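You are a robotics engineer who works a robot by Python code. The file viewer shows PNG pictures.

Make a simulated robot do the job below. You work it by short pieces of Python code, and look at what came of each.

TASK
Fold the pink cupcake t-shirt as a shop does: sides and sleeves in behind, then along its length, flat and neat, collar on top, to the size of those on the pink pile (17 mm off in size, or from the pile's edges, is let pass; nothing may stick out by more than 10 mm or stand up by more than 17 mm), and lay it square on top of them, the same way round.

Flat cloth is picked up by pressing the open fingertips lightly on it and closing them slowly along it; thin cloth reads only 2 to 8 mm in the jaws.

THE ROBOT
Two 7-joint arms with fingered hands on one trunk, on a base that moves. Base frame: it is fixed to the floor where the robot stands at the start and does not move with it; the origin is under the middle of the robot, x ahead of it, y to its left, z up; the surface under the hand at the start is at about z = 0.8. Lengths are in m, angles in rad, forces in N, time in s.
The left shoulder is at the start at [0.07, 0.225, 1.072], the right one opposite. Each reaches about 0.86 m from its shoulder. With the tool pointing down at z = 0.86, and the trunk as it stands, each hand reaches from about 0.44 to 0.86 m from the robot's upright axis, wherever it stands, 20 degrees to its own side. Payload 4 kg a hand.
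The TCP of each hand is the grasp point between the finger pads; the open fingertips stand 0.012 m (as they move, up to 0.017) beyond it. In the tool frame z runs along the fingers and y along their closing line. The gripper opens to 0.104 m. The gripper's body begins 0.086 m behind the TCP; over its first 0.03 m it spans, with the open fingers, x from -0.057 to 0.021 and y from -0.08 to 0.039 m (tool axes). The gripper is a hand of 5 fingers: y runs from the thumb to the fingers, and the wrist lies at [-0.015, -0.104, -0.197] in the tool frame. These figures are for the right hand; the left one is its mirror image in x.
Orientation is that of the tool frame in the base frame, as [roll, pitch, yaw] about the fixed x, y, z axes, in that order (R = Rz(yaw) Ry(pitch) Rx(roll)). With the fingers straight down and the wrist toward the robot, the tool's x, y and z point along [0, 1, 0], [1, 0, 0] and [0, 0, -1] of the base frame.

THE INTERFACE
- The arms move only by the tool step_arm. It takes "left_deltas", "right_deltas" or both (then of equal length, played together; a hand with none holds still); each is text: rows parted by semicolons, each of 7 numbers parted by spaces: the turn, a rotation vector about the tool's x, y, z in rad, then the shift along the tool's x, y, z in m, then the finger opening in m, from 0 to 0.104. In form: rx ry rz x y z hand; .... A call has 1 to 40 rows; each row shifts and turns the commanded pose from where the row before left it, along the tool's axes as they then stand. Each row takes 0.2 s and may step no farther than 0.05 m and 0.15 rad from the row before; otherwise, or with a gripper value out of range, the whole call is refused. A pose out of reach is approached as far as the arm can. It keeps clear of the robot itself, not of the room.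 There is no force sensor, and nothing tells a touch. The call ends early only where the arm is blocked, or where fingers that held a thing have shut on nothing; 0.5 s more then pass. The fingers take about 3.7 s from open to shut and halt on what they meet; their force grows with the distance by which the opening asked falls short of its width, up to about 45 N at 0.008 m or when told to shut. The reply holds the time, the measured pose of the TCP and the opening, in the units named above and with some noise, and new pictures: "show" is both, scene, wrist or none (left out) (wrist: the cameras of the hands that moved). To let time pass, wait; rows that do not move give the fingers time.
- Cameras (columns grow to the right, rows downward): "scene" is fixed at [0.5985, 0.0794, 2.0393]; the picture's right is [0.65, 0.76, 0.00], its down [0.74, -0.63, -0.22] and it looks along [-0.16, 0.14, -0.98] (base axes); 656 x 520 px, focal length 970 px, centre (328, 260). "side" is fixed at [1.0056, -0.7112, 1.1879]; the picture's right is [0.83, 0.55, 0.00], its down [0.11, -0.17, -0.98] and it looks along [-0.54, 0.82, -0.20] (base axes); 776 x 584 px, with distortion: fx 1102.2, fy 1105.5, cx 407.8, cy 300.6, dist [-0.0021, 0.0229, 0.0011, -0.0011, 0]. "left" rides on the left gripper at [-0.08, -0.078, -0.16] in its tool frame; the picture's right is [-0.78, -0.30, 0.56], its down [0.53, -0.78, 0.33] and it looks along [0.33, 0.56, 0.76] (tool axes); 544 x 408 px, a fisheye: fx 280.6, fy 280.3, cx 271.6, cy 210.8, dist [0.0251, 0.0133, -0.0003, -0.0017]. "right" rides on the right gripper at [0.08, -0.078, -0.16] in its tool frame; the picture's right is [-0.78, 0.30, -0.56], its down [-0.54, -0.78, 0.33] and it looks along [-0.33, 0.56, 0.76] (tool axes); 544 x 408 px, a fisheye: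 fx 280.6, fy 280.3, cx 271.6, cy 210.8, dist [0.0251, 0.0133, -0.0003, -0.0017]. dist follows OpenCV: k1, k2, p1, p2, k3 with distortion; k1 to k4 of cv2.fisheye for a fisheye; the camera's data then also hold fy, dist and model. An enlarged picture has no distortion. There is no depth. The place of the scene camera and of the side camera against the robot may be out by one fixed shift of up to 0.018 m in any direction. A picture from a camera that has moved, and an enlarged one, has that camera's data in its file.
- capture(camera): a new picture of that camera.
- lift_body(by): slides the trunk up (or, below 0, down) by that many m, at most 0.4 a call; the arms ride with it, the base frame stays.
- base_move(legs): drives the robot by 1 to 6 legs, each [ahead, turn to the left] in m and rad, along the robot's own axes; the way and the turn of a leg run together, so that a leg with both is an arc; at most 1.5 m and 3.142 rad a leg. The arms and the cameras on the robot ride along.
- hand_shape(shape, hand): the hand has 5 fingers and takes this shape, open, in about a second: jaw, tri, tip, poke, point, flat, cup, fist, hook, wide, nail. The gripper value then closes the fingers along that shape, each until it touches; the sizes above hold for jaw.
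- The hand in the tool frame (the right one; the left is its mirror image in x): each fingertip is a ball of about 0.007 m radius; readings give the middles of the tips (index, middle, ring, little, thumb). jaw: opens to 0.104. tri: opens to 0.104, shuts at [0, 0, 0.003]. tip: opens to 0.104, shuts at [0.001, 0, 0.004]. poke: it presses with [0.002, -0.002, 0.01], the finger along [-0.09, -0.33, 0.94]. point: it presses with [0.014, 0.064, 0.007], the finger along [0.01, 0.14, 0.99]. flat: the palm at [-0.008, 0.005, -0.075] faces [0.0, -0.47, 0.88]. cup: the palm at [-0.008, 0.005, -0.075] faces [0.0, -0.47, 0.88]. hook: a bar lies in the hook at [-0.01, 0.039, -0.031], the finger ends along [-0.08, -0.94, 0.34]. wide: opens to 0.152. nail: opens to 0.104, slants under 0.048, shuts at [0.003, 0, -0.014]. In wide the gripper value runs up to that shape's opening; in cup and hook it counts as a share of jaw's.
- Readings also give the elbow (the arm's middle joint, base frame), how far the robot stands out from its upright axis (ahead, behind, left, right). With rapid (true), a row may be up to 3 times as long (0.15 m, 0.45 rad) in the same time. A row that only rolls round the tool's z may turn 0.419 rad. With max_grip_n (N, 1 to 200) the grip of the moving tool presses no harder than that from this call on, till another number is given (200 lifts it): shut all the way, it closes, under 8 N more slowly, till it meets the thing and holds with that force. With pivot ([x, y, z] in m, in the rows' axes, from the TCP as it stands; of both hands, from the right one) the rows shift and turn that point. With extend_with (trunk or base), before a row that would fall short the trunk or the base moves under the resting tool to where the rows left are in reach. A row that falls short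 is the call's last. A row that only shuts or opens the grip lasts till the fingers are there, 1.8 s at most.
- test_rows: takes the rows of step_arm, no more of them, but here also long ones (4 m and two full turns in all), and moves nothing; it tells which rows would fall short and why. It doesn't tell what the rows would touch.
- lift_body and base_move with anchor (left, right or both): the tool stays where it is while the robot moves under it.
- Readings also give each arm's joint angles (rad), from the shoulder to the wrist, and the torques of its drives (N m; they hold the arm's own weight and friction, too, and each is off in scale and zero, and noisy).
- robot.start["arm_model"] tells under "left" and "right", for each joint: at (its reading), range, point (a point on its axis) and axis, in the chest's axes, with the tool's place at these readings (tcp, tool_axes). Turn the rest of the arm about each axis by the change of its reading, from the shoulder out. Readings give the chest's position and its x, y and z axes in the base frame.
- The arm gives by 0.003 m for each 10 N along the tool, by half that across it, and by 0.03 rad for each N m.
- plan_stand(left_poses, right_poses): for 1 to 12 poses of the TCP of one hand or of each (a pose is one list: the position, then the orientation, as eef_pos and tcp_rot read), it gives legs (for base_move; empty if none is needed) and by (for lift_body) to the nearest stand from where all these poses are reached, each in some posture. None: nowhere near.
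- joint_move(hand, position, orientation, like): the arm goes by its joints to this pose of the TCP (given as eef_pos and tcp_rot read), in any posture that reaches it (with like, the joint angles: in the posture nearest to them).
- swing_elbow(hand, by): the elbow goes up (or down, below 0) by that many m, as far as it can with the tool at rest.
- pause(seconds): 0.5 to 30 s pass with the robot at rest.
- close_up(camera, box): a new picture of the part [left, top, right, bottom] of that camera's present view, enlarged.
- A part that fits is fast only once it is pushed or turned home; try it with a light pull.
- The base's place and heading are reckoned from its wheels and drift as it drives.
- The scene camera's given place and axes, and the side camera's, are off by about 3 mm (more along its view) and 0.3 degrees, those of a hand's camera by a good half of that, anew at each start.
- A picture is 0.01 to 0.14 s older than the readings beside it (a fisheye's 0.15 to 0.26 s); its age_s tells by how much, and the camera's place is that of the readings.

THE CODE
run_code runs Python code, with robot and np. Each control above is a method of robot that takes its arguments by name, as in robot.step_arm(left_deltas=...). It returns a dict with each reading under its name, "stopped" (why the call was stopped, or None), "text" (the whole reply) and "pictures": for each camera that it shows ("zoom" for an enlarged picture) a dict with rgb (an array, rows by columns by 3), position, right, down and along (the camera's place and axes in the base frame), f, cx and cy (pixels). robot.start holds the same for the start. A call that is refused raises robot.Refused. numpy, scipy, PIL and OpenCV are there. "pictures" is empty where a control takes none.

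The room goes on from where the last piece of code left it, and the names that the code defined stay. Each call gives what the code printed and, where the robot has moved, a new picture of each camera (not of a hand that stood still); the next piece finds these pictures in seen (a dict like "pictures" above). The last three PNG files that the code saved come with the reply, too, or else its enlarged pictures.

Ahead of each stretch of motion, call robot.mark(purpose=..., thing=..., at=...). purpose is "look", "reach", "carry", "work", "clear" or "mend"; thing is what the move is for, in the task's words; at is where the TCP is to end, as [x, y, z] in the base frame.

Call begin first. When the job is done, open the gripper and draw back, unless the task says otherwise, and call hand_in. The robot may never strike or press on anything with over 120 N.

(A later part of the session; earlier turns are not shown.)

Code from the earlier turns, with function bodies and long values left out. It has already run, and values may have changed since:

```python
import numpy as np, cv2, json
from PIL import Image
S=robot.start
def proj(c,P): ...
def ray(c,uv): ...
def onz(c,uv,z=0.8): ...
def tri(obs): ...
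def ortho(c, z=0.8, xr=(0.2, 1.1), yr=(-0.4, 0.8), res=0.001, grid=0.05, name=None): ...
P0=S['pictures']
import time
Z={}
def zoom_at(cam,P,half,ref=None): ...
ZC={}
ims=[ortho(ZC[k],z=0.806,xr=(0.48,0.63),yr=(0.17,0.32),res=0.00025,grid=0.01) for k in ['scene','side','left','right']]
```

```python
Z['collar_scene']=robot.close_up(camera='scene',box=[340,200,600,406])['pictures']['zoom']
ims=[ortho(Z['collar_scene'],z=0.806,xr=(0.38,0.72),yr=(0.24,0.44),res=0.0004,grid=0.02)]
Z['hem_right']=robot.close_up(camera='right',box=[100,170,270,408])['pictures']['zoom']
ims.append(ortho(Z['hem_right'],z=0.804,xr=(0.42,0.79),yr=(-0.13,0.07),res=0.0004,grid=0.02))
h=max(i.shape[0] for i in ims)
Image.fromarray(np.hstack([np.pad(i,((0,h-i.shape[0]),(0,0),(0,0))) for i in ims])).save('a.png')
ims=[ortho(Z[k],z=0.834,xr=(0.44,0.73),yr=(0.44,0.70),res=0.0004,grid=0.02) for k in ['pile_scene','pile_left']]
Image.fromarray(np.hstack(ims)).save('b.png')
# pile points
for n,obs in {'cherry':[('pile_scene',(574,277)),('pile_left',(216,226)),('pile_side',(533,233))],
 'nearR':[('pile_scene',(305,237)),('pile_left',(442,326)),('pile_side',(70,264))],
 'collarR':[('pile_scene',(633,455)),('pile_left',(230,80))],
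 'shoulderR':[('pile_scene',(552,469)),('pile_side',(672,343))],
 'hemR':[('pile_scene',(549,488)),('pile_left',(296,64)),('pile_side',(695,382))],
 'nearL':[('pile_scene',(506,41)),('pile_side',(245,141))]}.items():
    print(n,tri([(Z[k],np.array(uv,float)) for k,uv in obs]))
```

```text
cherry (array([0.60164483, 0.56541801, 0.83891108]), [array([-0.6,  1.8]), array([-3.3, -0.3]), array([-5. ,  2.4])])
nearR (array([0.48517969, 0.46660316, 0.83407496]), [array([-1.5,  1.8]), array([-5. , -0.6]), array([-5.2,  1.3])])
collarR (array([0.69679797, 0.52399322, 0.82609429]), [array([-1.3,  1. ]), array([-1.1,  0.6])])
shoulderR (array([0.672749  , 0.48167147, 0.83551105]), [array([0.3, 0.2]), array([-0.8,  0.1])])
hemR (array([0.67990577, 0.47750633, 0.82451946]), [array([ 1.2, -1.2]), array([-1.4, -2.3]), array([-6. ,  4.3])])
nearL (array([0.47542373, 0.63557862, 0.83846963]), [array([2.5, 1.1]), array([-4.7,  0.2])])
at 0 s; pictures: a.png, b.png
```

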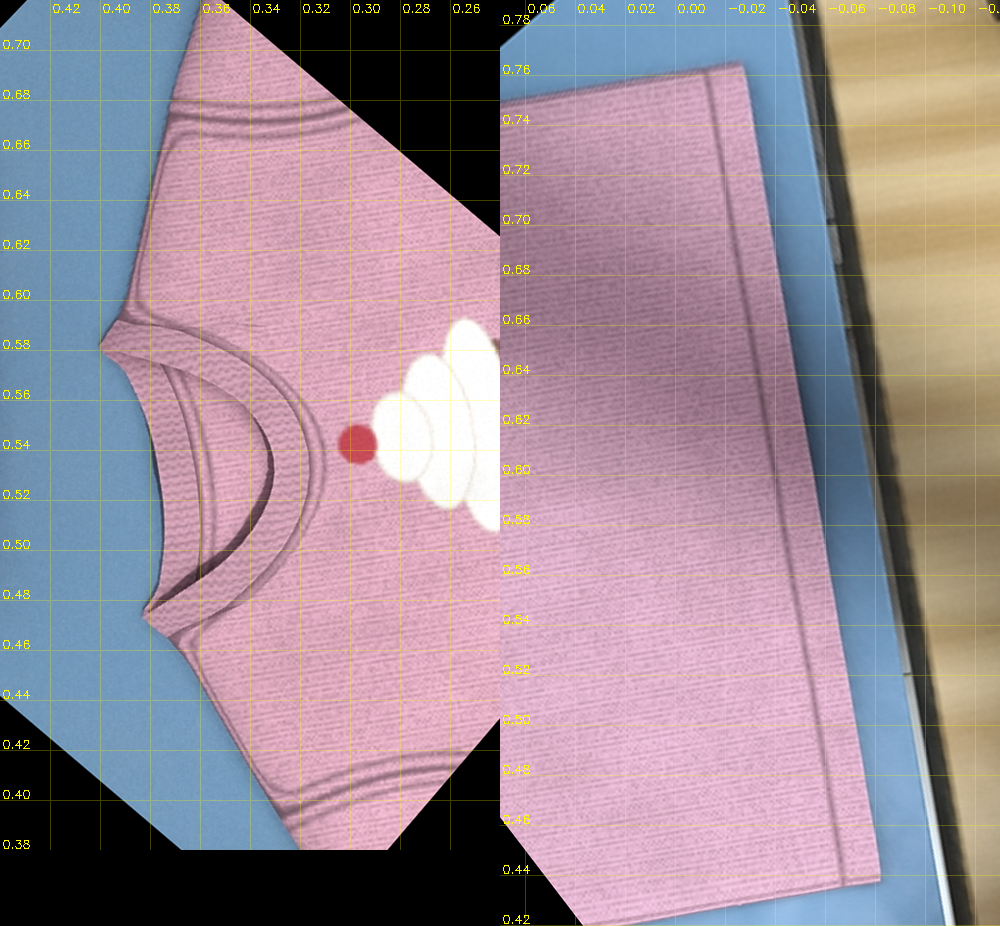

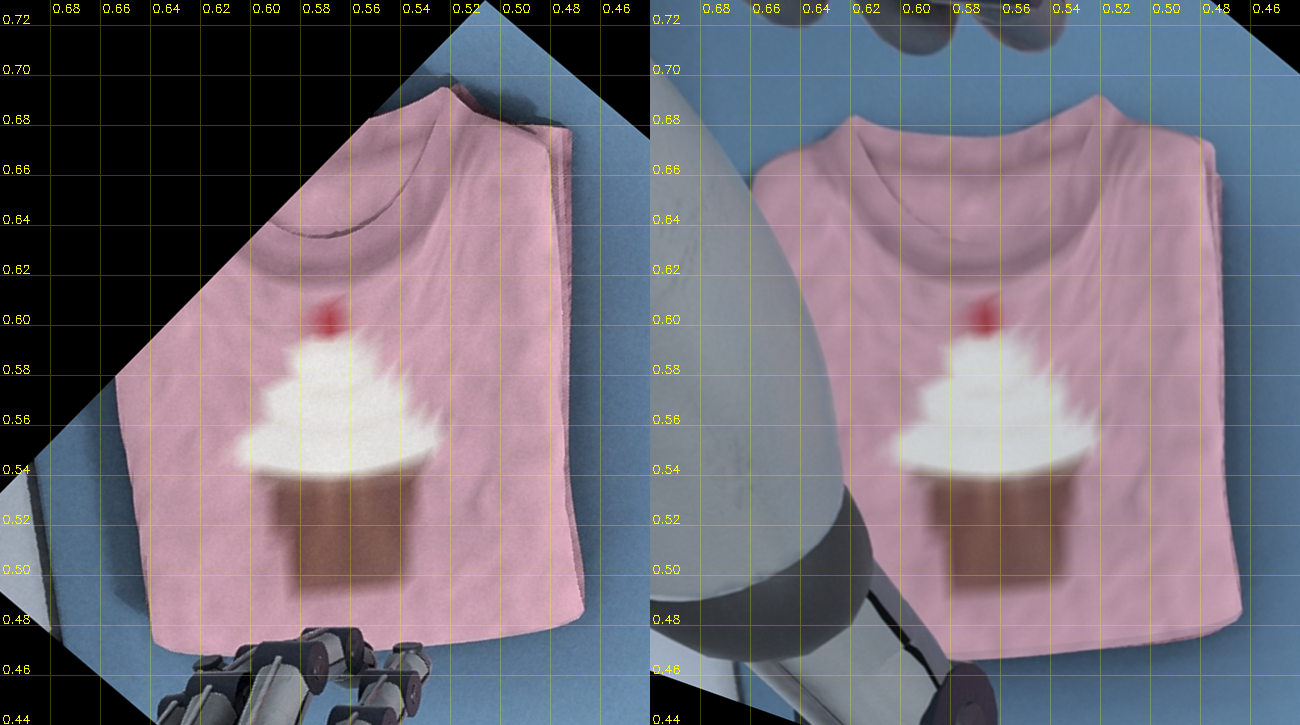

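```python
from scipy.spatial.transform import Rotation as Rot, Slerp
from scipy.interpolate import CubicSpline, PchipInterpolator
TH=np.radians(9.3); U=np.array([np.cos(TH),np.sin(TH),0]); V=np.array([-np.sin(TH),np.cos(TH),0]); ZZ=np.array([0,0,1.])
def W(u,v,z): return u*U+v*V+z*ZZ
def toUV(p): p=np.asarray(p); return np.array([p@U,p@V,p[2]])
RD=np.array([[0,1,0],[1,0,0],[0,0,-1.]]).T
def ORI(yaw,tilt=0,roll=0):
    # yaw (deg) from the table's depth axis; tilt>0: fingers point forward; roll about the closing line's horizontal
    return Rot.from_euler('z',TH+np.radians(yaw)).as_matrix()@Rot.from_euler('y',-np.radians(tilt)).as_matrix()@Rot.from_euler('x',np.radians(roll)).as_matrix()@RD
def meas(r,h): return np.array(r[h+'_eef_pos']),Rot.from_euler('xyz',r[h+'_tcp_rot']).as_matrix()
CMD={h:[*meas(S,h),0.104] for h in('left','right')}
LAST=S
def rows_of(h,poses,start=None):
    p,R,_=start or CMD[h]; out=[]
    for q,Q,g in poses:
        rv=Rot.from_matrix(R.T@Q).as_rotvec(); t=R.T@(q-p)
        out.append(' '.join(f'{x:.6f}' for x in [*rv,*t])+f' {g:.4f}'); p,R=q,Q
    return '; '.join(out)
def ease(t): return t*t*(3-2*t)
def path(h,keys,n,start=None,easef=ease,ts=None):
    # keys: list of (pos,R,open); smooth curve through them from the present command
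    ks=[tuple(start or CMD[h])]+list(keys)
    P=np.array([k[0] for k in ks])
    if ts is None:
        d=np.linalg.norm(np.diff(P,axis=0),axis=1)+1e-6; s=np.r_[0,np.cumsum(d)]/d.sum()
    else: s=np.r_[0,ts]
    cs=PchipInterpolator(s,P); sl=Slerp(s,Rot.from_matrix([k[1] for k in ks])); G=[k[2] for k in ks]
    tt=np.clip(easef(np.arange(1,n+1)/n),0,s[-1])
    return [(cs(t),sl(t).as_matrix(),float(np.interp(t,s,G))) for t in tt]
def report(r):
    print('t',r['t'],'stopped',r['stopped'])
    for h in('left','right'):
        p,R=meas(r,h)
        print(h,'uvz',np.round(toUV(p),4),'err mm',np.round(1000*toUV(p-CMD[h][0]),1),'rot err',np.round(Rot.from_matrix(CMD[h][1].T@R).as_rotvec(),3),'open',r[h+'_opening'],'elbow',np.round(toUV(r[h+'_elbow']),3))
        print('   q',r[h+'_joint angles'],'tau',r[h+'_joint torques'])
        ft=np.array(r[h+'_fingertips']); print('   tips',ft[[0,1,2,4]].tolist(),'low z',np.round((ft@R.T+p)[:,2]-0.007,4))
def go(L=None,R=None,show='none',quiet=False,**kw):
    global LAST
    a={}
    if L: a['left_deltas']=rows_of('left',L)
    if R: a['right_deltas']=rows_of('right',R)
    if show!='none': a['show']=show
    r=robot.step_arm(**a,**kw)
    if L: CMD['left']=list(L[-1])
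    if R: CMD['right']=list(R[-1])
    LAST=r
    if not quiet: report(r)
    if r['stopped']: print('STOPPED',r['text'])
    return r
def test(L=None,R=None):
    a={}
    if L: a['left_deltas']=rows_of('left',L)
    if R: a['right_deltas']=rows_of('right',R)
    for h,ps in(('left',L),('right',R)):
        if ps:
            P=np.array([CMD[h][0]]+[p[0] for p in ps]); Rs=[CMD[h][1]]+[p[1] for p in ps]
            print(h,'max step',np.linalg.norm(np.diff(P,axis=0),axis=1).max().round(4),'max turn',max(Rot.from_matrix(a_.T@b_).magnitude() for a_,b_ in zip(Rs,Rs[1:])).round(3))
    print(robot.test_rows(**a)['text'])
for n,p in dict(cT1=(0.582,0.400),cT2=(0.475,0.383),h1=(0.765,-0.026),h2=(0.438,-0.082),sl1=(0.803,0.322),sl2=(0.286,0.239),cf1=(0.761,0.222),cf2=(0.356,0.158),ap1=(0.723,0.231),ap2=(0.391,0.178),sh1=(0.62,0.383),sh2=(0.648,0.378),pNR=(0.483,0.465),pNL=(0.469,0.638),pFR=(0.678,0.473),pFL=(0.667,0.66)).items(): print(n,toUV([*p,0]).round(4))
UC=0.5855; UF=UC+0.092
L=path('left',[(W(UF-0.01,0.254,0.90),ORI(0),0.055),(W(UF,0.252,0.84),ORI(0),0.045)],14)
R=path('right',[(W(UF-0.01,-0.1305,0.90),ORI(0),0.055),(W(UF,-0.1305,0.84),ORI(0),0.045)],14)
test(L,R)
```

```text
cT1 [0.639  0.3007 0.    ]
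cT2 [0.5307 0.3012 0.    ]
h1 [ 0.7507 -0.1493  0.    ]
h2 [ 0.419  -0.1517  0.    ]
sl1 [0.8445 0.188  0.    ]
sl2 [0.3209 0.1896 0.    ]
cf1 [0.7869 0.0961 0.    ]
cf2 [0.3769 0.0984 0.    ]
ap1 [0.7508 0.1111 0.    ]
ap2 [0.4146 0.1125 0.    ]
sh1 [0.6737 0.2778 0.    ]
sh2 [0.7006 0.2683 0.    ]
pNR [0.5518 0.3808 0.    ]
pNL [0.5659 0.5538 0.    ]
pFR [0.7455 0.3572 0.    ]
pFL [0.7649 0.5435 0.    ]
Traceback (most recent call last):
  File "code7", line 64, in <module>
    test(L,R)
    ~~~~^^^^^
  File "code7", line 58, in test
    print(h,'max step',np.linalg.norm(np.diff(P,axis=0),axis=1).max().round(4),'max turn',max(Rot.from_matrix(a_.T@b_).magnitude() for a_,b_ in zip(Rs,Rs[1:])).round(3))
                                                                                          ^^^^^^^^^^^^^^^^^^^^^^^^^^^^^^^^^^^^^^^^^^^^^^^^^^^^^^^^^^^^^^^^^^^^^^^^^^^
AttributeError: 'float' object has no attribute 'round'
at 0 s; pictures: none, as the robot has not moved
```

```python
def test(L=None,R=None):
    a={}
    if L: a['left_deltas']=rows_of('left',L)
    if R: a['right_deltas']=rows_of('right',R)
    for h,ps in(('left',L),('right',R)):
        if ps:
            P=np.array([CMD[h][0]]+[p[0] for p in ps]); Rs=[CMD[h][1]]+[p[1] for p in ps]
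            print(h,'max step',round(np.linalg.norm(np.diff(P,axis=0),axis=1).max(),4),'max turn',round(max(Rot.from_matrix(a_.T@b_).magnitude() for a_,b_ in zip(Rs,Rs[1:])),3))
    print(robot.test_rows(**a)['text'])
UC=0.585; UF=UC+0.092
L=path('left',[(W(UF-0.01,0.254,0.90),ORI(0),0.055),(W(UF,0.252,0.84),ORI(0),0.045)],14)
R=path('right',[(W(UF-0.01,-0.1305,0.90),ORI(0),0.055),(W(UF,-0.1305,0.84),ORI(0),0.045)],14)
test(L,R)
# and the whole flip in coarse steps
def flipkeys(v): return [(W(UF,v,0.81),ORI(0),0.0),(W(UF+0.03,v,0.95),ORI(0,15),0.0),(W(0.82,v,1.17),ORI(0,35),0.0),(W(0.70,v,1.08),ORI(0,35),0.0),(W(0.48,v,0.83),ORI(0,30),0.0)]
test(L+flipkeys(0.252),R+flipkeys(-0.1305))
```

```text
left max step 0.0378 max turn 0.021
right max step 0.0269 max turn 0.023
every row is in reach
left fingertips at the last pose, as now bent (base frame): [[0.686, 0.361, 0.837], [0.684, 0.378, 0.836], [0.682, 0.395, 0.84], [0.677, 0.41, 0.859], [0.569, 0.348, 0.838]]
right fingertips at the last pose, as now bent (base frame): [[0.745, -0.004, 0.837], [0.749, -0.021, 0.836], [0.752, -0.038, 0.84], [0.752, -0.053, 0.859], [0.631, -0.029, 0.838]]
left max step 0.333 max turn 0.349
right max step 0.333 max turn 0.349
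left hand would fall short: row 19 (row 19: joint 4 at its end (1 is at the shoulder); short by 0.035 m and 0.017 rad; the last pose is in reach with the trunk moved by 0.05 m; with extend_with the robot looks for a place from which the rows are in reach)
right hand would fall short: row 19 (row 19: joint 3, 5 at its end (1 is at the shoulder); short by 0.013 m and 0.0 rad; another posture of the arm reaches the last pose; with extend_with the robot looks for a place from which the rows are in reach)
left fingertips at the last pose, as now bent (base frame): [[0.485, 0.328, 0.857], [0.484, 0.345, 0.856], [0.48, 0.362, 0.86], [0.465, 0.375, 0.875], [0.384, 0.318, 0.799]]
right fingertips at the last pose, as now bent (base frame): [[0.545, -0.037, 0.857], [0.549, -0.054, 0.856], [0.55, -0.071, 0.86], [0.541, -0.088, 0.875], [0.445, -0.06, 0.799]]
at 0 s; pictures: scene, side
```

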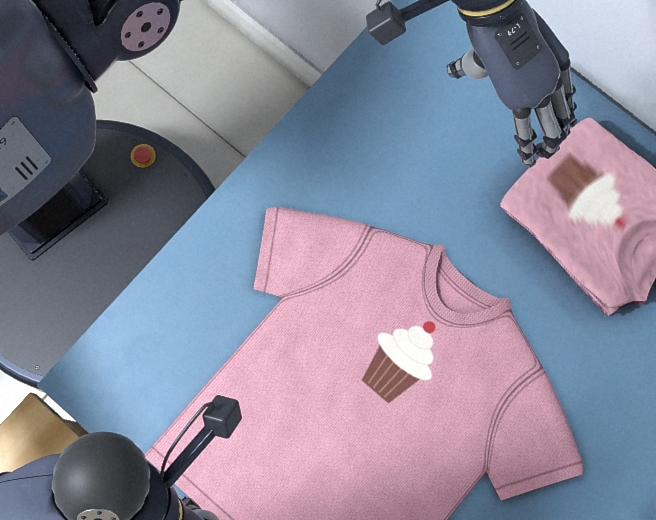

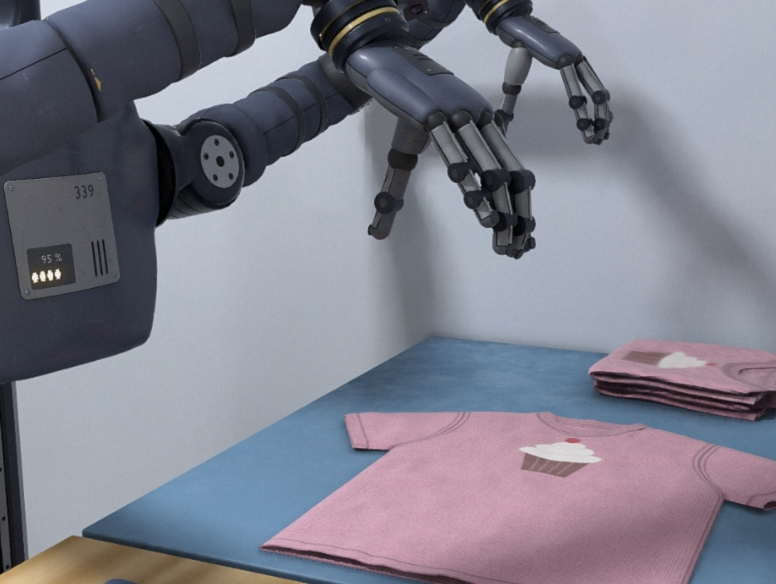

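```python
robot.mark(purpose='reach',thing='pink cupcake t-shirt, far fold line at shoulder and hem',at=W(UF,0.252,0.815).tolist())
t0=time.time()
r=go(L,R,show='both',max_grip_n=20)
print(time.time()-t0)
print(r['text'])
```

```text
t 3.3 stopped None
left uvz [0.6773 0.2518 0.8393] err mm [ 0.3 -0.2 -0.7] rot err [ 0.004 -0.002 -0.004] open 0.0456 elbow [0.346 0.392 1.208]
   q [-0.918, 2.398, 0.414, 1.611, 1.384, -0.506, 1.147] tau [16.82, 5.19, 6.21, -2.74, -0.28, 0.35, 0.04]
   tips [[-0.0061, 0.0287, 0.0042], [0.0114, 0.029, 0.0039], [0.0274, 0.0298, 0.0001], [-0.0002, -0.0316, 0.0027]] low z [0.828  0.8283 0.832  0.8443 0.8297]
right uvz [ 0.6769 -0.1305  0.8396] err mm [-0.1 -0.  -0.4] rot err [ 0.001 -0.003  0.002] open 0.0447 elbow [ 0.338 -0.349  1.022]
   q [1.405, 0.257, -1.403, 1.22, -2.243, 1.187, -2.279] tau [22.38, 0.41, 5.21, 2.18, -0.49, -0.32, -0.1]
   tips [[0.0059, 0.0296, 0.0039], [-0.0114, 0.0294, 0.0038], [-0.0268, 0.0304, 0.0001], [0.0001, -0.0289, 0.0027]] low z [0.8287 0.8288 0.8326 0.8448 0.8299]
5.281311511993408
t: 3.3
left_eef_pos: [0.6277, 0.3579, 0.8393]
left_tcp_rot: [-3.138, 0.002, 1.737]
left_opening: 0.0456
left_shape: jaw
left_fingertips: [[-0.0061, 0.0287, 0.0042], [0.0114, 0.029, 0.0039], [0.0274, 0.0298, 0.0001], [0.0431, 0.0324, -0.0122], [-0.0002, -0.0316, 0.0027]]
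left_joint angles: [-0.918, 2.398, 0.414, 1.611, 1.384, -0.506, 1.147]
left_joint torques: [16.82, 5.19, 6.21, -2.74, -0.28, 0.35, 0.04]
left_elbow: [0.278, 0.443, 1.208]
right_eef_pos: [0.6891, -0.0194, 0.8396]
right_tcp_rot: [-3.141, 0.003, 1.731]
right_opening: 0.0447
right_shape: jaw
right_fingertips: [[0.0059, 0.0296, 0.0039], [-0.0114, 0.0294, 0.0038], [-0.0268, 0.0304, 0.0001], [-0.0426, 0.0334, -0.0121], [0.0001, -0.0289, 0.0027]]
right_joint angles: [1.405, 0.257, -1.403, 1.22, -2.243, 1.187, -2.279]
right_joint torques: [22.38, 0.41, 5.21, 2.18, -0.49, -0.32, -0.1]
right_elbow: [0.39, -0.29, 1.022]
left joints allow a turn about the tool's z of: [0.175, -1.047]
right joints allow a turn about the tool's z of: [1.222, -0.524]
trunk travel left (down, up): [-0.567, 0.373]
robot x, y, heading: [-0.002, 0.0033, -0.001]
stands out: [0.76, 0.27, 0.52, 0.36]
chest position: [0.0003, 0.0002, 1.0721]
chest axes: [[1.0, 0.0, -0.0003], [0.0, 1.0, -0.0002], [0.0003, 0.0002, 1.0]]
at 3 s; pictures: scene, right, left, side
```

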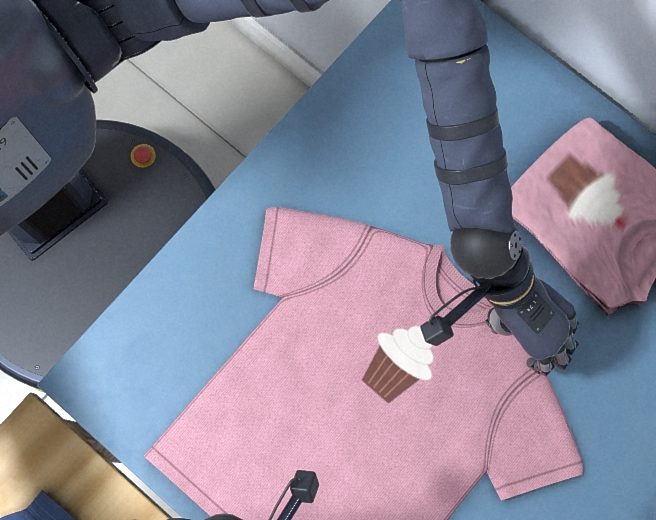

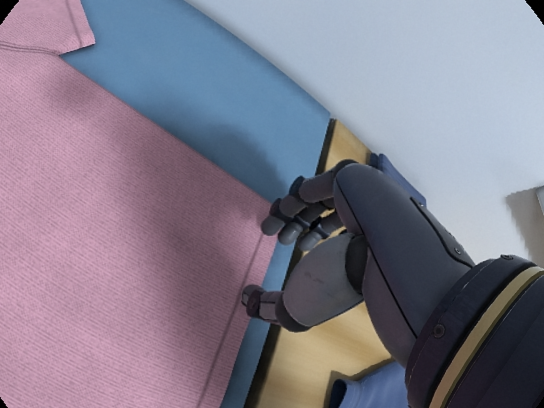

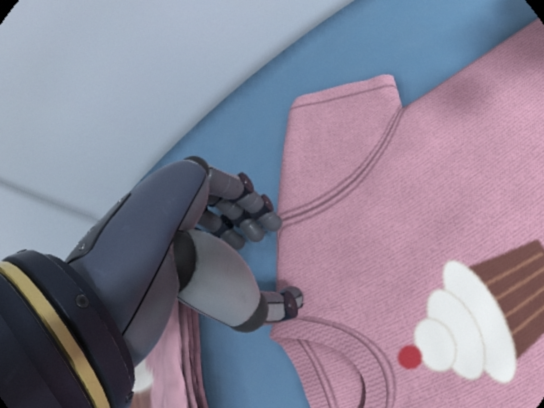

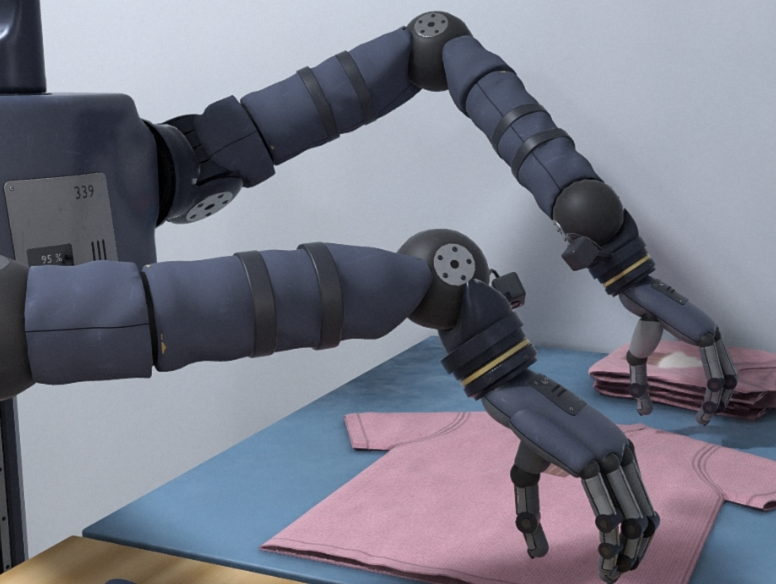

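```python
P1=dict(seen)
def orthoUV(c,z,ur,vr,res=0.0005,grid=0.02,name=None,marks=()):
    c2=dict(c); Rz=np.array([U,V,ZZ])
    for k in('position','right','down','along'): c2[k]=Rz@c[k]
    im=ortho(c2,z,ur,vr,res,grid)
    for m in marks:
        cv2.circle(im,(int(round((vr[1]-m[1])/res)),int(round((ur[1]-m[0])/res))),max(2,int(0.003/res)),(0,255,0),1)
    if name: Image.fromarray(im).save(name)
    return im
def tipsUV(r,h):
    p,R=meas(r,h); return np.array([toUV(t) for t in np.array(r[h+'_fingertips'])@R.T+p])
def bestz(c1,c2,ur,vr,zs=np.arange(0.79,0.82,0.001),res=0.0005):
    out=[]
    for z in zs:
        a=cv2.cvtColor(orthoUV(c1,z,ur,vr,res,0),cv2.COLOR_RGB2GRAY).astype(np.float32); b=cv2.cvtColor(orthoUV(c2,z,ur,vr,res,0),cv2.COLOR_RGB2GRAY).astype(np.float32)
        a=cv2.GaussianBlur(a,(0,0),2);b=cv2.GaussianBlur(b,(0,0),2)
        m=12; cc=cv2.matchTemplate(a,b[m:-m,m:-m],cv2.TM_CCOEFF_NORMED); i,j=np.unravel_index(cc.argmax(),cc.shape)
        out.append((round(z,3),round(float(cc[m,m]),3),(i-m)*res*1000,(j-m)*res*1000))
    return out
for nm,a,b,ur,vr in [('cup L0-L1',P0['left'],P1['left'],(0.53,0.63),(0.09,0.22)),('cuff R0-L1',P0['right'],P1['left'],(0.76,0.86),(0.08,0.2)),('cuff R1-L1',P1['right'],P1['left'],(0.73,0.8),(0.08,0.13))]:
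    o=bestz(a,b,ur,vr); print(nm,sorted(o,key=lambda x:-x[1])[:3])
a=orthoUV(P1['left'],0.805,(0.56,0.80),(0.16,0.36),0.0004,marks=tipsUV(r,'left')); b=orthoUV(P1['right'],0.805,(0.56,0.80),(-0.22,-0.02),0.0004,marks=tipsUV(r,'right'))
Image.fromarray(np.hstack([a,b])).save('a.png')
def flip(h,v,dz,start):
    k=[(W(UF+0.04,v,0.99-dz),ORI(0,15),0.0),(W(0.80,v,1.17-dz),ORI(0,30),0.0)]
    a=path(h,k,10,start=start)
    b=path(h,[(W(0.68,v,1.09-dz),ORI(0,30),0.0),(W(0.45,v,0.83-dz),ORI(0,30),0.0)],20,start=a[-1])
    return a+b
for dz in (0,0.12):
    sL=(W(UF,0.252,0.81),ORI(0),0); sR=(W(UF,-0.1305,0.81),ORI(0),0)
    test([sL]+flip('left',0.252,dz,sL),[sR]+flip('right',-0.1305,dz,sR))
```

```text
cup L0-L1 [(np.float64(0.808), 0.727, np.float64(-2.5), np.float64(0.0)), (np.float64(0.809), 0.727, np.float64(-2.0), np.float64(-0.5)), (np.float64(0.807), 0.726, np.float64(-3.0), np.float64(0.0))]
cuff R0-L1 [(np.float64(0.812), 0.824, np.float64(1.5), np.float64(1.5)), (np.float64(0.813), 0.822, np.float64(1.0), np.float64(2.0)), (np.float64(0.811), 0.816, np.float64(2.0), np.float64(0.5))]
cuff R1-L1 [(np.float64(0.804), 0.854, np.float64(3.0), np.float64(-1.5)), (np.float64(0.805), 0.837, np.float64(3.0), np.float64(-0.5)), (np.float64(0.803), 0.833, np.float64(3.0), np.float64(-3.0))]
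left max step 0.0561 max turn 0.08
right max step 0.0561 max turn 0.08
left hand would fall short: row 25, 26, 27, 28, 29, 30, 31 (row 25: joint 4 at its end (1 is at the shoulder); short by 0.017 m and 0.0 rad; the last pose is in reach with the trunk moved by 0.05 m; with extend_with the robot looks for a place from which the rows are in reach)
right hand would fall short: row 31 (row 31: joint 3, 5 at its end (1 is at the shoulder); short by 0.005 m and 0.017 rad; another posture of the arm reaches the last pose; with extend_with the robot looks for a place from which the rows are in reach)
left fingertips at the last pose, as now bent (base frame): [[0.431, 0.32, 0.841], [0.429, 0.336, 0.841], [0.425, 0.352, 0.845], [0.419, 0.367, 0.857], [0.379, 0.317, 0.812]]
right fingertips at the last pose, as now bent (base frame): [[0.491, -0.046, 0.841], [0.494, -0.063, 0.841], [0.495, -0.079, 0.845], [0.495, -0.095, 0.857], [0.442, -0.06, 0.813]]
left max step 0.04 max turn 0.11
right max step 0.04 max turn 0.11
left hand would fall short: row 27, 28, 29, 30, 31 (row 27: joint 1 at its end (1 is at the shoulder); short by 0.006 m and 0.0 rad; another posture of the arm reaches the last pose; with extend_with the robot looks for a place from which the rows are in reach)
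right hand would fall short: row 24, 25, 26, 27, 28, 30 (row 24: joint 3, 5 at its end (1 is at the shoulder); short by 0.012 m and 0.017 rad; another posture of the arm reaches the last pose; with extend_with the robot looks for a place from which the rows are in reach)
left fingertips at the last pose, as now bent (base frame): [[0.431, 0.32, 0.721], [0.429, 0.336, 0.721], [0.425, 0.352, 0.725], [0.419, 0.367, 0.737], [0.379, 0.317, 0.692]]
right fingertips at the last pose, as now bent (base frame): [[0.491, -0.046, 0.721], [0.494, -0.063, 0.721], [0.495, -0.079, 0.725], [0.495, -0.095, 0.737], [0.442, -0.06, 0.693]]
at 3 s; pictures: scene, side, a.png
```

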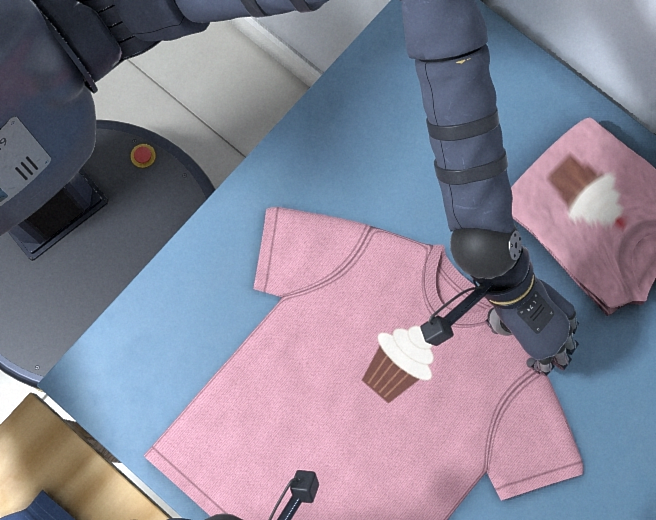

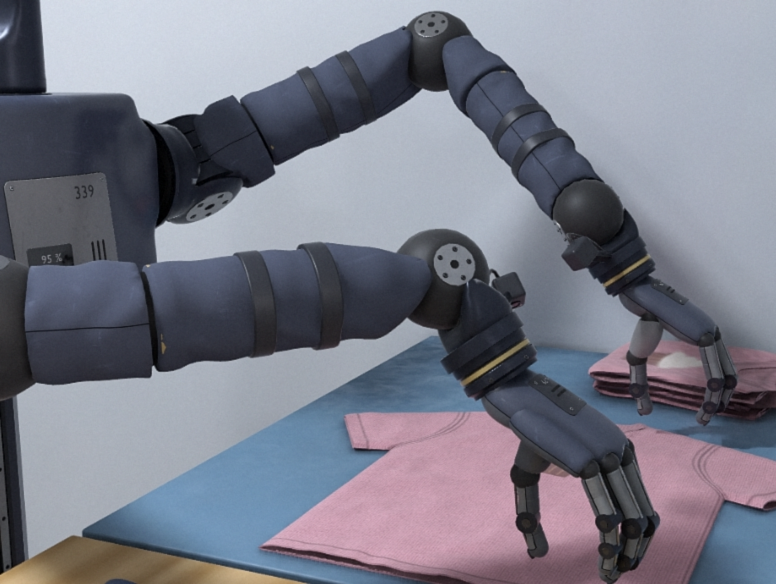

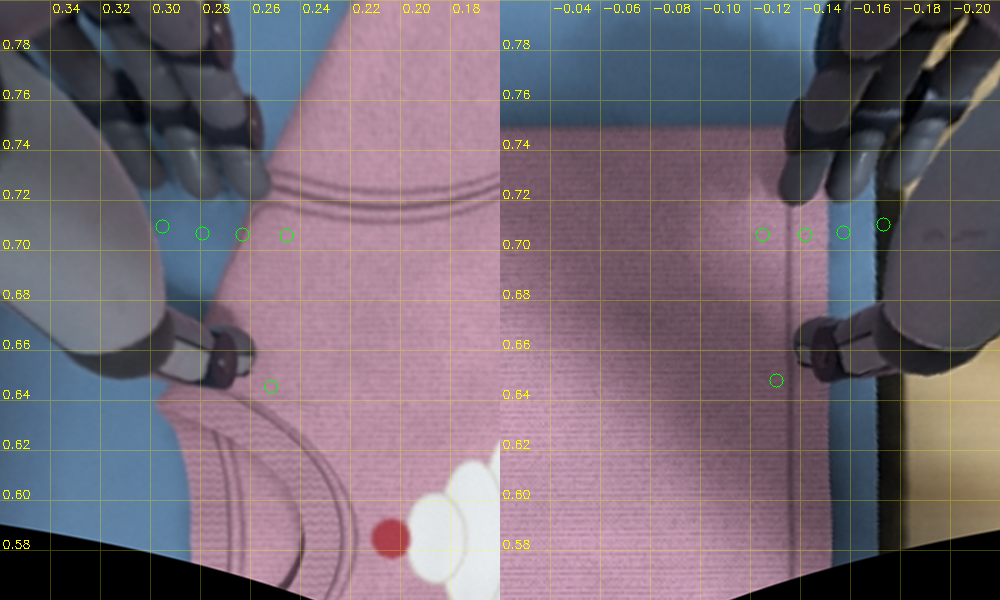

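```python
AM=S['arm_model']
def fk(h,q,full=False):
    m=AM[h]; T=np.eye(4); pts=[]; axs=[]
    for i in range(7):
        a=np.array(m['axis'][i]); a=a/np.linalg.norm(a); p=np.array(m['point'][i])
        pts.append(T[:3,:3]@p+T[:3,3]); axs.append(T[:3,:3]@a)
        Rm=Rot.from_rotvec(a*(q[i]-m['at'][i])).as_matrix(); A=np.eye(4); A[:3,:3]=Rm; A[:3,3]=p-Rm@p; T=T@A
    p=T[:3,:3]@np.array(m['tcp'])+T[:3,3]; R=T[:3,:3]@np.array(m['tool_axes']).T
    return (p,R,np.array(pts),np.array(axs)) if full else (p,R)
for h in('left','right'):
    p,R,pts,_=fk(h,r[h+'_joint angles'],True); print(h,p+r['chest position'],r[h+'_eef_pos'],pts[3]+r['chest position'],np.linalg.norm(pts[3]-pts[1]),np.linalg.norm(pts[5]-pts[3]))
def jac(h,q):
    p,R,pts,axs=fk(h,q,True); return p,R,np.vstack([np.cross(axs,p-pts).T,axs.T]),pts
def ik(h,p,R,q0,it=60,lim=True):
    q=np.array(q0,float); rg=np.array(AM[h]['range'])
    for _ in range(it):
        pp,RR,J,pts=jac(h,q); e=np.r_[p-pp,Rot.from_matrix(R@RR.T).as_rotvec()]
        if np.linalg.norm(e)<1e-5: break
        dq=J.T@np.linalg.solve(J@J.T+1e-4*np.eye(6),e); dq*=min(1,0.3/np.abs(dq).max()); q+=dq
        if lim: q=np.clip(q,rg[:,0],rg[:,1])
    return q,np.linalg.norm(e)
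def manifold(h,p,R,q0,step=0.12,n=40):
    rg=np.array(AM[h]['range']); q0,e=ik(h,p,R,q0); out=[q0]
    if e>1e-3: return []
    for sg in(1,-1):
        q=q0.copy(); prev=None; seg=[]
        for i in range(n):
            J=jac(h,q)[2]; nv=np.linalg.svd(J)[2][-1]
            nv=nv*sg if prev is None else nv*np.sign(nv@prev); prev=nv
            q,e=ik(h,p,R,q+step*nv,lim=False)
            if (q<rg[:,0]).any() or (q>rg[:,1]).any(): break
            seg.append(q.copy())
        out=out+seg if sg==1 else seg[::-1]+out
    return out
CH=np.array(r['chest position'])
np.set_printoptions(precision=3,suppress=True,linewidth=170)
for h in('left','right'):
    p,R=meas(r,h); ms=manifold(h,p-CH,R,r[h+'_joint angles'],0.2)
    print(h)
    for q in ms[::2]: print(q,toUV(jac(h,q)[3][3]+CH))
```

```text
left [0.62785115 0.35781553 0.84004877] [0.6277, 0.3579, 0.8393] [0.27854114 0.44244465 1.2086033 ] 0.33066421457564626 0.31058841684973454
right [ 0.68886337 -0.01989622  0.83975126] [0.6891, -0.0194, 0.8396] [ 0.39040682 -0.28977973  1.02197946] 0.3306430243092561 0.3106438697203788
left
[-0.877  2.486  0.29   1.61   1.445 -0.406  1.179] [0.351 0.37  1.227]
[-0.978  2.319  0.546  1.61   1.333 -0.597  1.106] [0.343 0.41  1.188]
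[-1.134  2.198  0.828  1.61   1.24  -0.757  1.032] [0.337 0.435 1.147]
right
[ 1.011  0.01  -0.631  1.217 -2.839  1.467 -2.694] [ 0.319 -0.272  0.911]
[ 1.12   0.126 -0.878  1.217 -2.628  1.4   -2.538] [ 0.327 -0.308  0.94 ]
[ 1.254  0.209 -1.136  1.217 -2.429  1.304 -2.399] [ 0.333 -0.334  0.978]
[ 1.405  0.255 -1.403  1.217 -2.242  1.186 -2.28 ] [ 0.339 -0.349  1.022]
[ 1.563  0.26  -1.674  1.217 -2.062  1.05  -2.181] [ 0.342 -0.351  1.068]
[ 1.717  0.224 -1.943  1.217 -1.879  0.899 -2.104] [ 0.343 -0.34   1.113]
[ 1.856  0.149 -2.203  1.217 -1.684  0.738 -2.057] [ 0.342 -0.317  1.153]
[ 1.968  0.044 -2.445  1.217 -1.46   0.575 -2.056] [ 0.339 -0.285  1.186]
at 3 s; pictures: none, as the robot has not moved
```

```python
def tst(h,poses):
    t=robot.test_rows(**{h+'_deltas':rows_of(h,poses)})['text'].split('\n')[0]
    return 'OK' if t.startswith('every') else t[t.find('row'):][:130]
def flip2(h,v,dz,ue,tilt,yaw=0):
    s=(W(UF,v,0.81),ORI(0),0); s2=(W(UF,v,0.81),ORI(0),0)
    k=[(W(UF+0.04,v,1.02-dz),ORI(0,15),0.0),(W(ue+0.35,v,1.17-dz),ORI(0,30),0.0)]
    a=path(h,k,10,start=s)
    b=path(h,[(W(ue+0.23,v,1.09-dz),ORI(0,30),0.0),(W(ue,v,0.83-dz),ORI(yaw,tilt),0.0),],20,start=a[-1])
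    return [s]+a+b+[(W(ue-0.03,v,0.835-dz),ORI(yaw,tilt),0.0)]
for dz in(0.06,0.09,0.12,0.16):
  for ue,tilt in((0.46,20),(0.48,20),(0.48,30),(0.50,20)):
    print(dz,ue,tilt,'L',tst('left',flip2('left',0.252,dz,ue,tilt)));print('      R',tst('right',flip2('right',-0.13,dz,ue,tilt)))
```

```text
0.06 0.46 20 L row 32 (row 32: joint 4 at its end (1 is at the shoulder); short by 0.016 m and 0.0 rad; the last pose is in reach with the trunk 
      R OK
0.06 0.48 20 L OK
      R OK
0.06 0.48 30 L OK
      R row 27, 28, 30 (row 27: joint 3, 5 at its end (1 is at the shoulder); short by 0.027 m and 0.017 rad; another posture of the arm r
0.06 0.5 20 L OK
      R row 10, 11, 12 (row 10: joint 4 at its end (1 is at the shoulder); short by 0.006 m and 0.0 rad; another posture of the arm reache
0.09 0.46 20 L OK
      R row 29 (row 29: joint 3, 5 at its end (1 is at the shoulder); short by 0.01 m and 0.017 rad; another posture of the arm reaches th
0.09 0.48 20 L OK
      R row 30 (row 30: joint 3, 5 at its end (1 is at the shoulder); short by 0.012 m and 0.017 rad; another posture of the arm reaches t
0.09 0.48 30 L row 29, 30, 31, 32 (row 29: joint 1 at its end (1 is at the shoulder); short by 0.006 m and 0.0 rad; another posture of the arm re
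      R row 26, 27, 28, 30 (row 26: joint 3, 5 at its end (1 is at the shoulder); short by 0.031 m and 0.017 rad; another posture of the a
0.09 0.5 20 L OK
      R row 11, 31 (row 11: the arm is stretched; short by 0.008 m and 0.017 rad; another posture of the arm reaches the last pose; with e
0.12 0.46 20 L row 29, 30, 31, 32 (row 29: joint 1 at its end (1 is at the shoulder); short by 0.006 m and 0.0 rad; another posture of the arm re
      R row 27, 29 (row 27: joint 3, 5 at its end (1 is at the shoulder); short by 0.01 m and 0.017 rad; another posture of the arm reache
0.12 0.48 20 L row 30, 31, 32 (row 30: joint 1 at its end (1 is at the shoulder); short by 0.011 m and 0.0 rad; another posture of the arm reache
      R row 28, 30 (row 28: joint 3, 5 at its end (1 is at the shoulder); short by 0.023 m and 0.017 rad; another posture of the arm reach
0.12 0.48 30 L row 28, 29, 30, 31, 32 (row 28: joint 1 at its end (1 is at the shoulder); short by 0.021 m and 0.0 rad; another posture of the ar
      R row 25, 26, 27, 28, 30 (row 25: joint 3, 5 at its end (1 is at the shoulder); short by 0.034 m and 0.017 rad; another posture of t
0.12 0.5 20 L row 30, 32 (row 30: joint 1 at its end (1 is at the shoulder); short by 0.007 m and 0.0 rad; another posture of the arm reaches th
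      R row 28, 30 (row 28: joint 3, 5 at its end (1 is at the shoulder); short by 0.023 m and 0.017 rad; another posture of the arm reach
0.16 0.46 20 L row 27, 28, 29, 30, 31, 32 (row 27: joint 1 at its end (1 is at the shoulder); short by 0.015 m and 0.0 rad; another posture of th
      R row 25, 26, 28, 30 (row 25: joint 3, 5 at its end (1 is at the shoulder); short by 0.012 m and 0.017 rad; another posture of the a
0.16 0.48 20 L row 27, 28, 29, 30, 32 (row 27: joint 1, 2 at its end (1 is at the shoulder); short by 0.01 m and 0.0 rad; another posture of the 
      R row 26, 28, 30 (row 26: joint 3, 5 at its end (1 is at the shoulder); short by 0.031 m and 0.017 rad; another posture of the arm r
0.16 0.48 30 L row 26, 27, 28, 29, 30, 32 (row 26: joint 1, 2 at its end (1 is at the shoulder); short by 0.016 m and 0.0 rad; another posture of
      R row 23, 24, 25, 26, 27, 28, 30 (row 23: joint 3, 5 at its end (1 is at the shoulder); short by 0.029 m and 0.0 rad; another postur
0.16 0.5 20 L row 27, 28, 29, 30 (row 27: joint 1, 2 at its end (1 is at the shoulder); short by 0.007 m and 0.0 rad; another posture of the arm
      R row 26, 28, 31 (row 26: joint 3, 5 at its end (1 is at the shoulder); short by 0.021 m and 0.017 rad; another posture of the arm r
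at 3 s; pictures: scene, side
```

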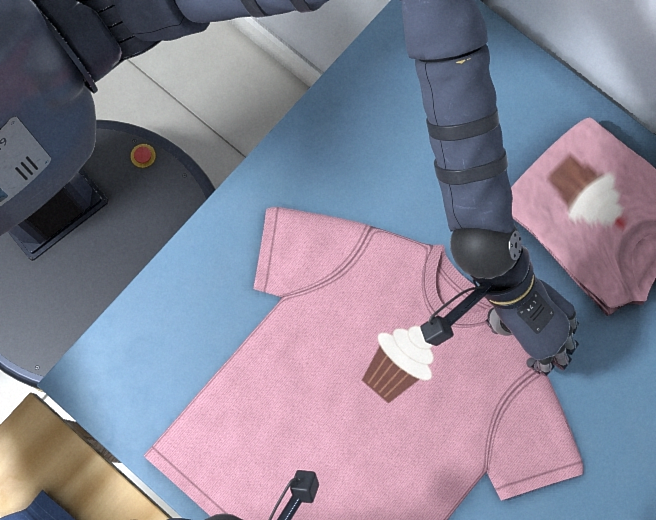

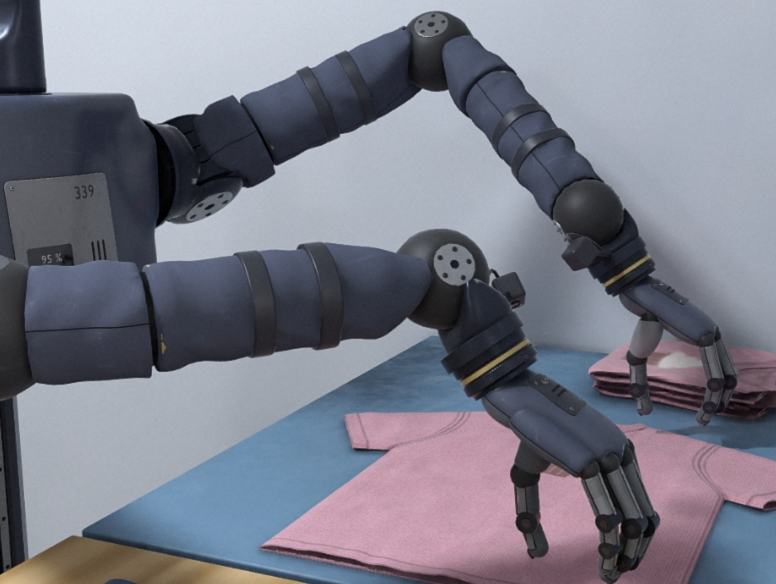

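```python
VL,VR=0.250,-0.1305
def brief(r):
    for h in('left','right'):
        p,R=meas(r,h); ft=np.array(r[h+'_fingertips'])
        print(h[0],'cmd z %.4f'%CMD[h][0][2],'err',np.round(1000*toUV(p-CMD[h][0]),1),'rot',np.round(1000*Rot.from_matrix(CMD[h][1].T@R).as_rotvec()),'op',r[h+'_opening'],'tipz',np.round(1000*ft[[0,1,2,4],2],1),'tau',np.array(r[h+'_joint torques']))
L=path('left',[(W(UF,VL,0.819),ORI(0),0.045)],4); R=path('right',[(W(UF,VR,0.819),ORI(0),0.045)],4)
r=go(L,R,quiet=True); brief(r)
for z in(0.817,0.815):
    r=go([(W(UF,VL,z),ORI(0),0.045)],[(W(UF,VR,z),ORI(0),0.045)],quiet=True); brief(r)
```

```text
l cmd z 0.8190 err [-0.1 -0.2 -0.3] rot [ 4. -2. -4.] op 0.0456 tipz [4.2 3.9 0.1 2.7] tau [17.    5.52  5.85 -2.78 -0.32  0.23  0.05]
r cmd z 0.8190 err [-0.6  0.2 -0.6] rot [ 1. -3.  2.] op 0.0453 tipz [3.9 3.9 0.1 2.6] tau [21.56  1.28  5.12  2.32 -0.55 -0.27 -0.08]
l cmd z 0.8170 err [ 0.2 -0.2 -0.2] rot [ 4. -2. -4.] op 0.0456 tipz [4.2 3.9 0.1 2.7] tau [16.46  5.08  6.05 -3.04 -0.35  0.4   0.02]
r cmd z 0.8170 err [-0.4 -0.2 -0.1] rot [ 1. -3.  2.] op 0.0453 tipz [3.9 3.9 0.1 2.6] tau [22.04  0.1   5.49  2.02 -0.44 -0.37 -0.06]
l cmd z 0.8150 err [ 0.3 -0.1 -0.1] rot [ 4. -2. -4.] op 0.0456 tipz [4.2 3.9 0.1 2.7] tau [16.02  4.79  5.73 -3.17 -0.34  0.39  0.05]
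r cmd z 0.8150 err [-0.2  0.   0.4] rot [ 1. -3.  2.] op 0.0453 tipz [3.9 3.9 0.1 2.6] tau [21.45  0.47  5.48  1.89 -0.56 -0.38 -0.07]
at 6 s; pictures: scene, right, left, side
```

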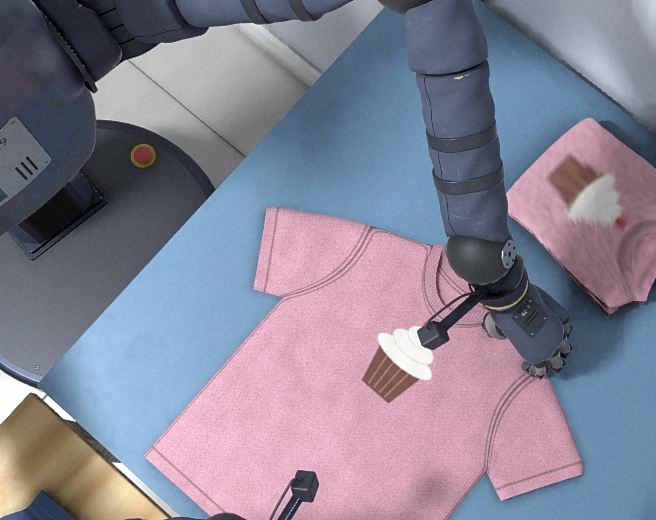

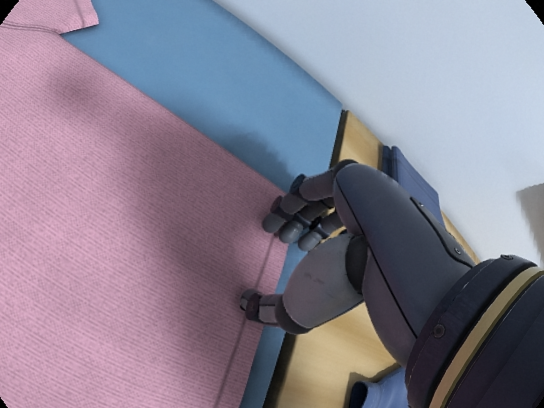

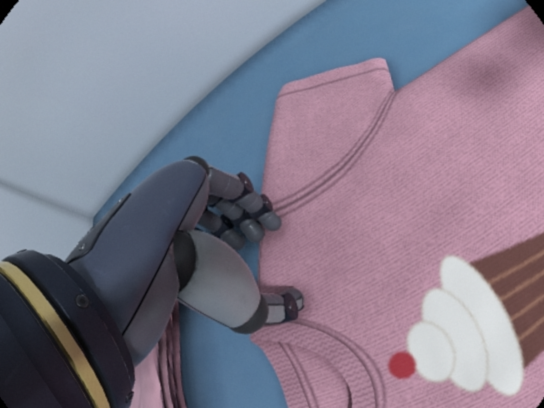

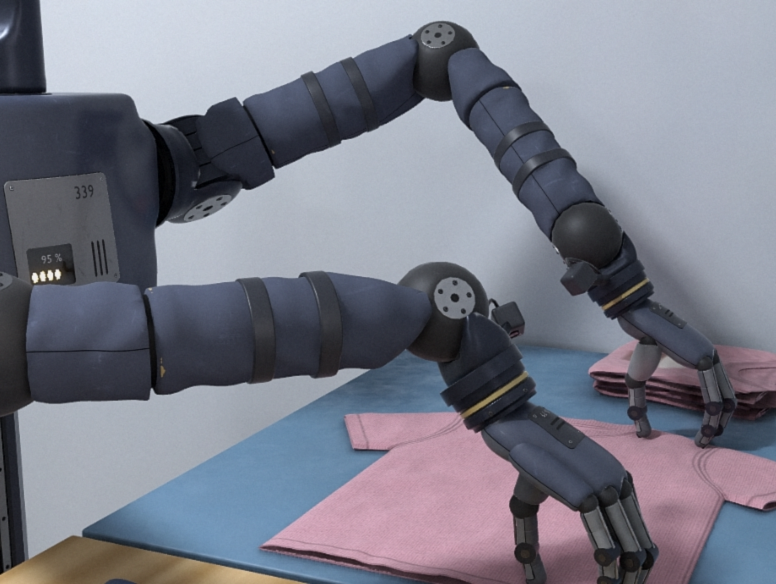

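```python
for z in(0.813,0.811):
    r=go([(W(UF,VL,z),ORI(0),0.045)],[(W(UF,VR,z),ORI(0),0.045)],quiet=True); brief(r)
```

```text
l cmd z 0.8130 err [ 0.4 -0.2  1.2] rot [-0. -2. -4.] op 0.0456 tipz [4.2 3.9 0.1 2.7] tau [14.93  4.33  5.55 -2.24 -0.25  0.32  0.06]
r cmd z 0.8130 err [-0.3 -0.1  0.9] rot [-2. -3.  2.] op 0.0456 tipz [3.7 3.9 0.1 2.6] tau [21.26  0.18  4.76  2.14 -0.49 -0.3  -0.03]
l cmd z 0.8110 err [ 0.5 -0.3  2.9] rot [-2. -4. -4.] op 0.0447 tipz [4.2 3.9 0.1 2.7] tau [14.34  3.88  4.46 -1.41  0.08  0.14 -0.09]
r cmd z 0.8110 err [-0.5 -0.   2.4] rot [-4. -3.  2.] op 0.0459 tipz [4.2 3.9 0.1 2.6] tau [20.14  0.43  3.94  1.86 -0.07  0.02 -0.14]
at 7 s; pictures: scene, side
```

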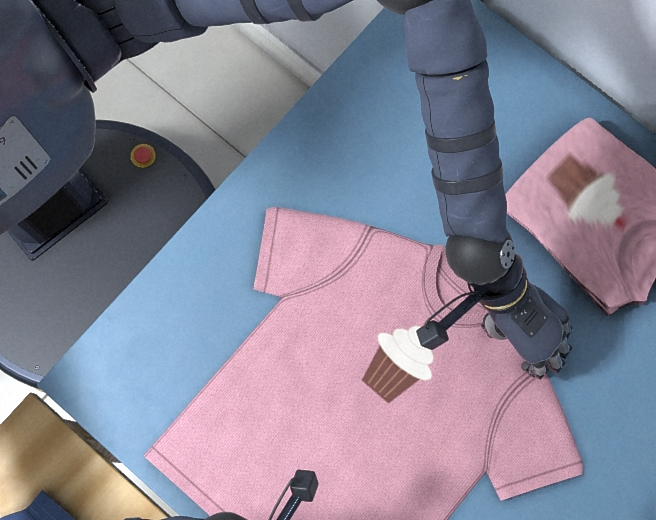

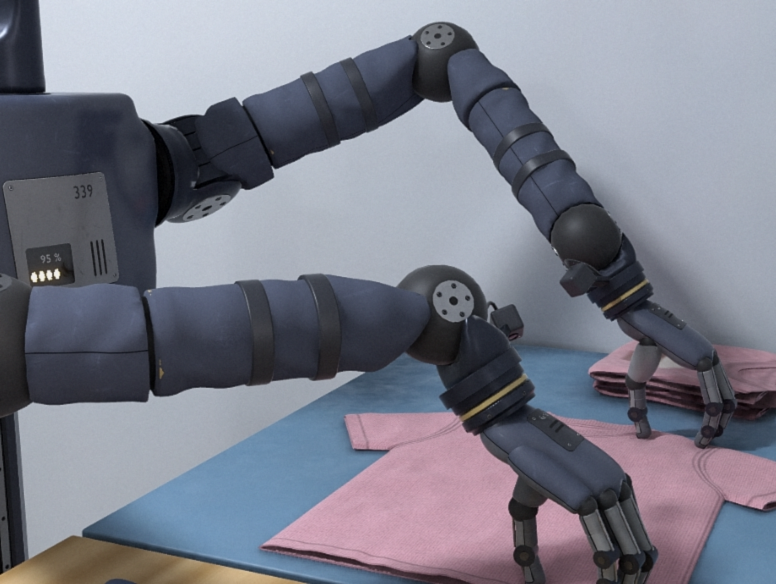

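```python
robot.mark(purpose='reach',thing='pink cupcake t-shirt, pinch at shoulder and hem',at=W(UF,VL,0.812).tolist())
ops=[0.041,0.037,0.033,0.029,0.025,0.021,0.017,0.013,0.009,0.005,0.0,0.0,0.0]
r=go([(W(UF,VL,0.812),ORI(0,1.2),g) for g in ops],[(W(UF,VR,0.8115),ORI(0,1.2),g) for g in ops],quiet=True); brief(r); print(r['stopped'])
def hz(h,box=None):
    box=box or ([180,170,360,350] if h=='right' else [184,170,364,350])
    return robot.close_up(camera=h,box=box)['pictures']['zoom']
Image.fromarray(np.hstack([hz('left')['rgb'],hz('right')['rgb']])).save('a.png')
```

```text
l cmd z 0.8120 err [ 0.2 -0.7  2. ] rot [ 0.  0. -4.] op 0.0051 tipz [3.9 3.9 0.5 0. ] tau [14.81  3.97  4.62 -2.1  -0.11  0.03 -0.12]
r cmd z 0.8115 err [-0.3  0.   2.1] rot [-4.  2.  2.] op 0.0069 tipz [ 4.5  3.9 -1.1 -0.1] tau [19.94  0.82  4.07  1.98 -0.11  0.02 -0.14]
None
at 12 s; pictures: scene, right, left, side, a.png
```

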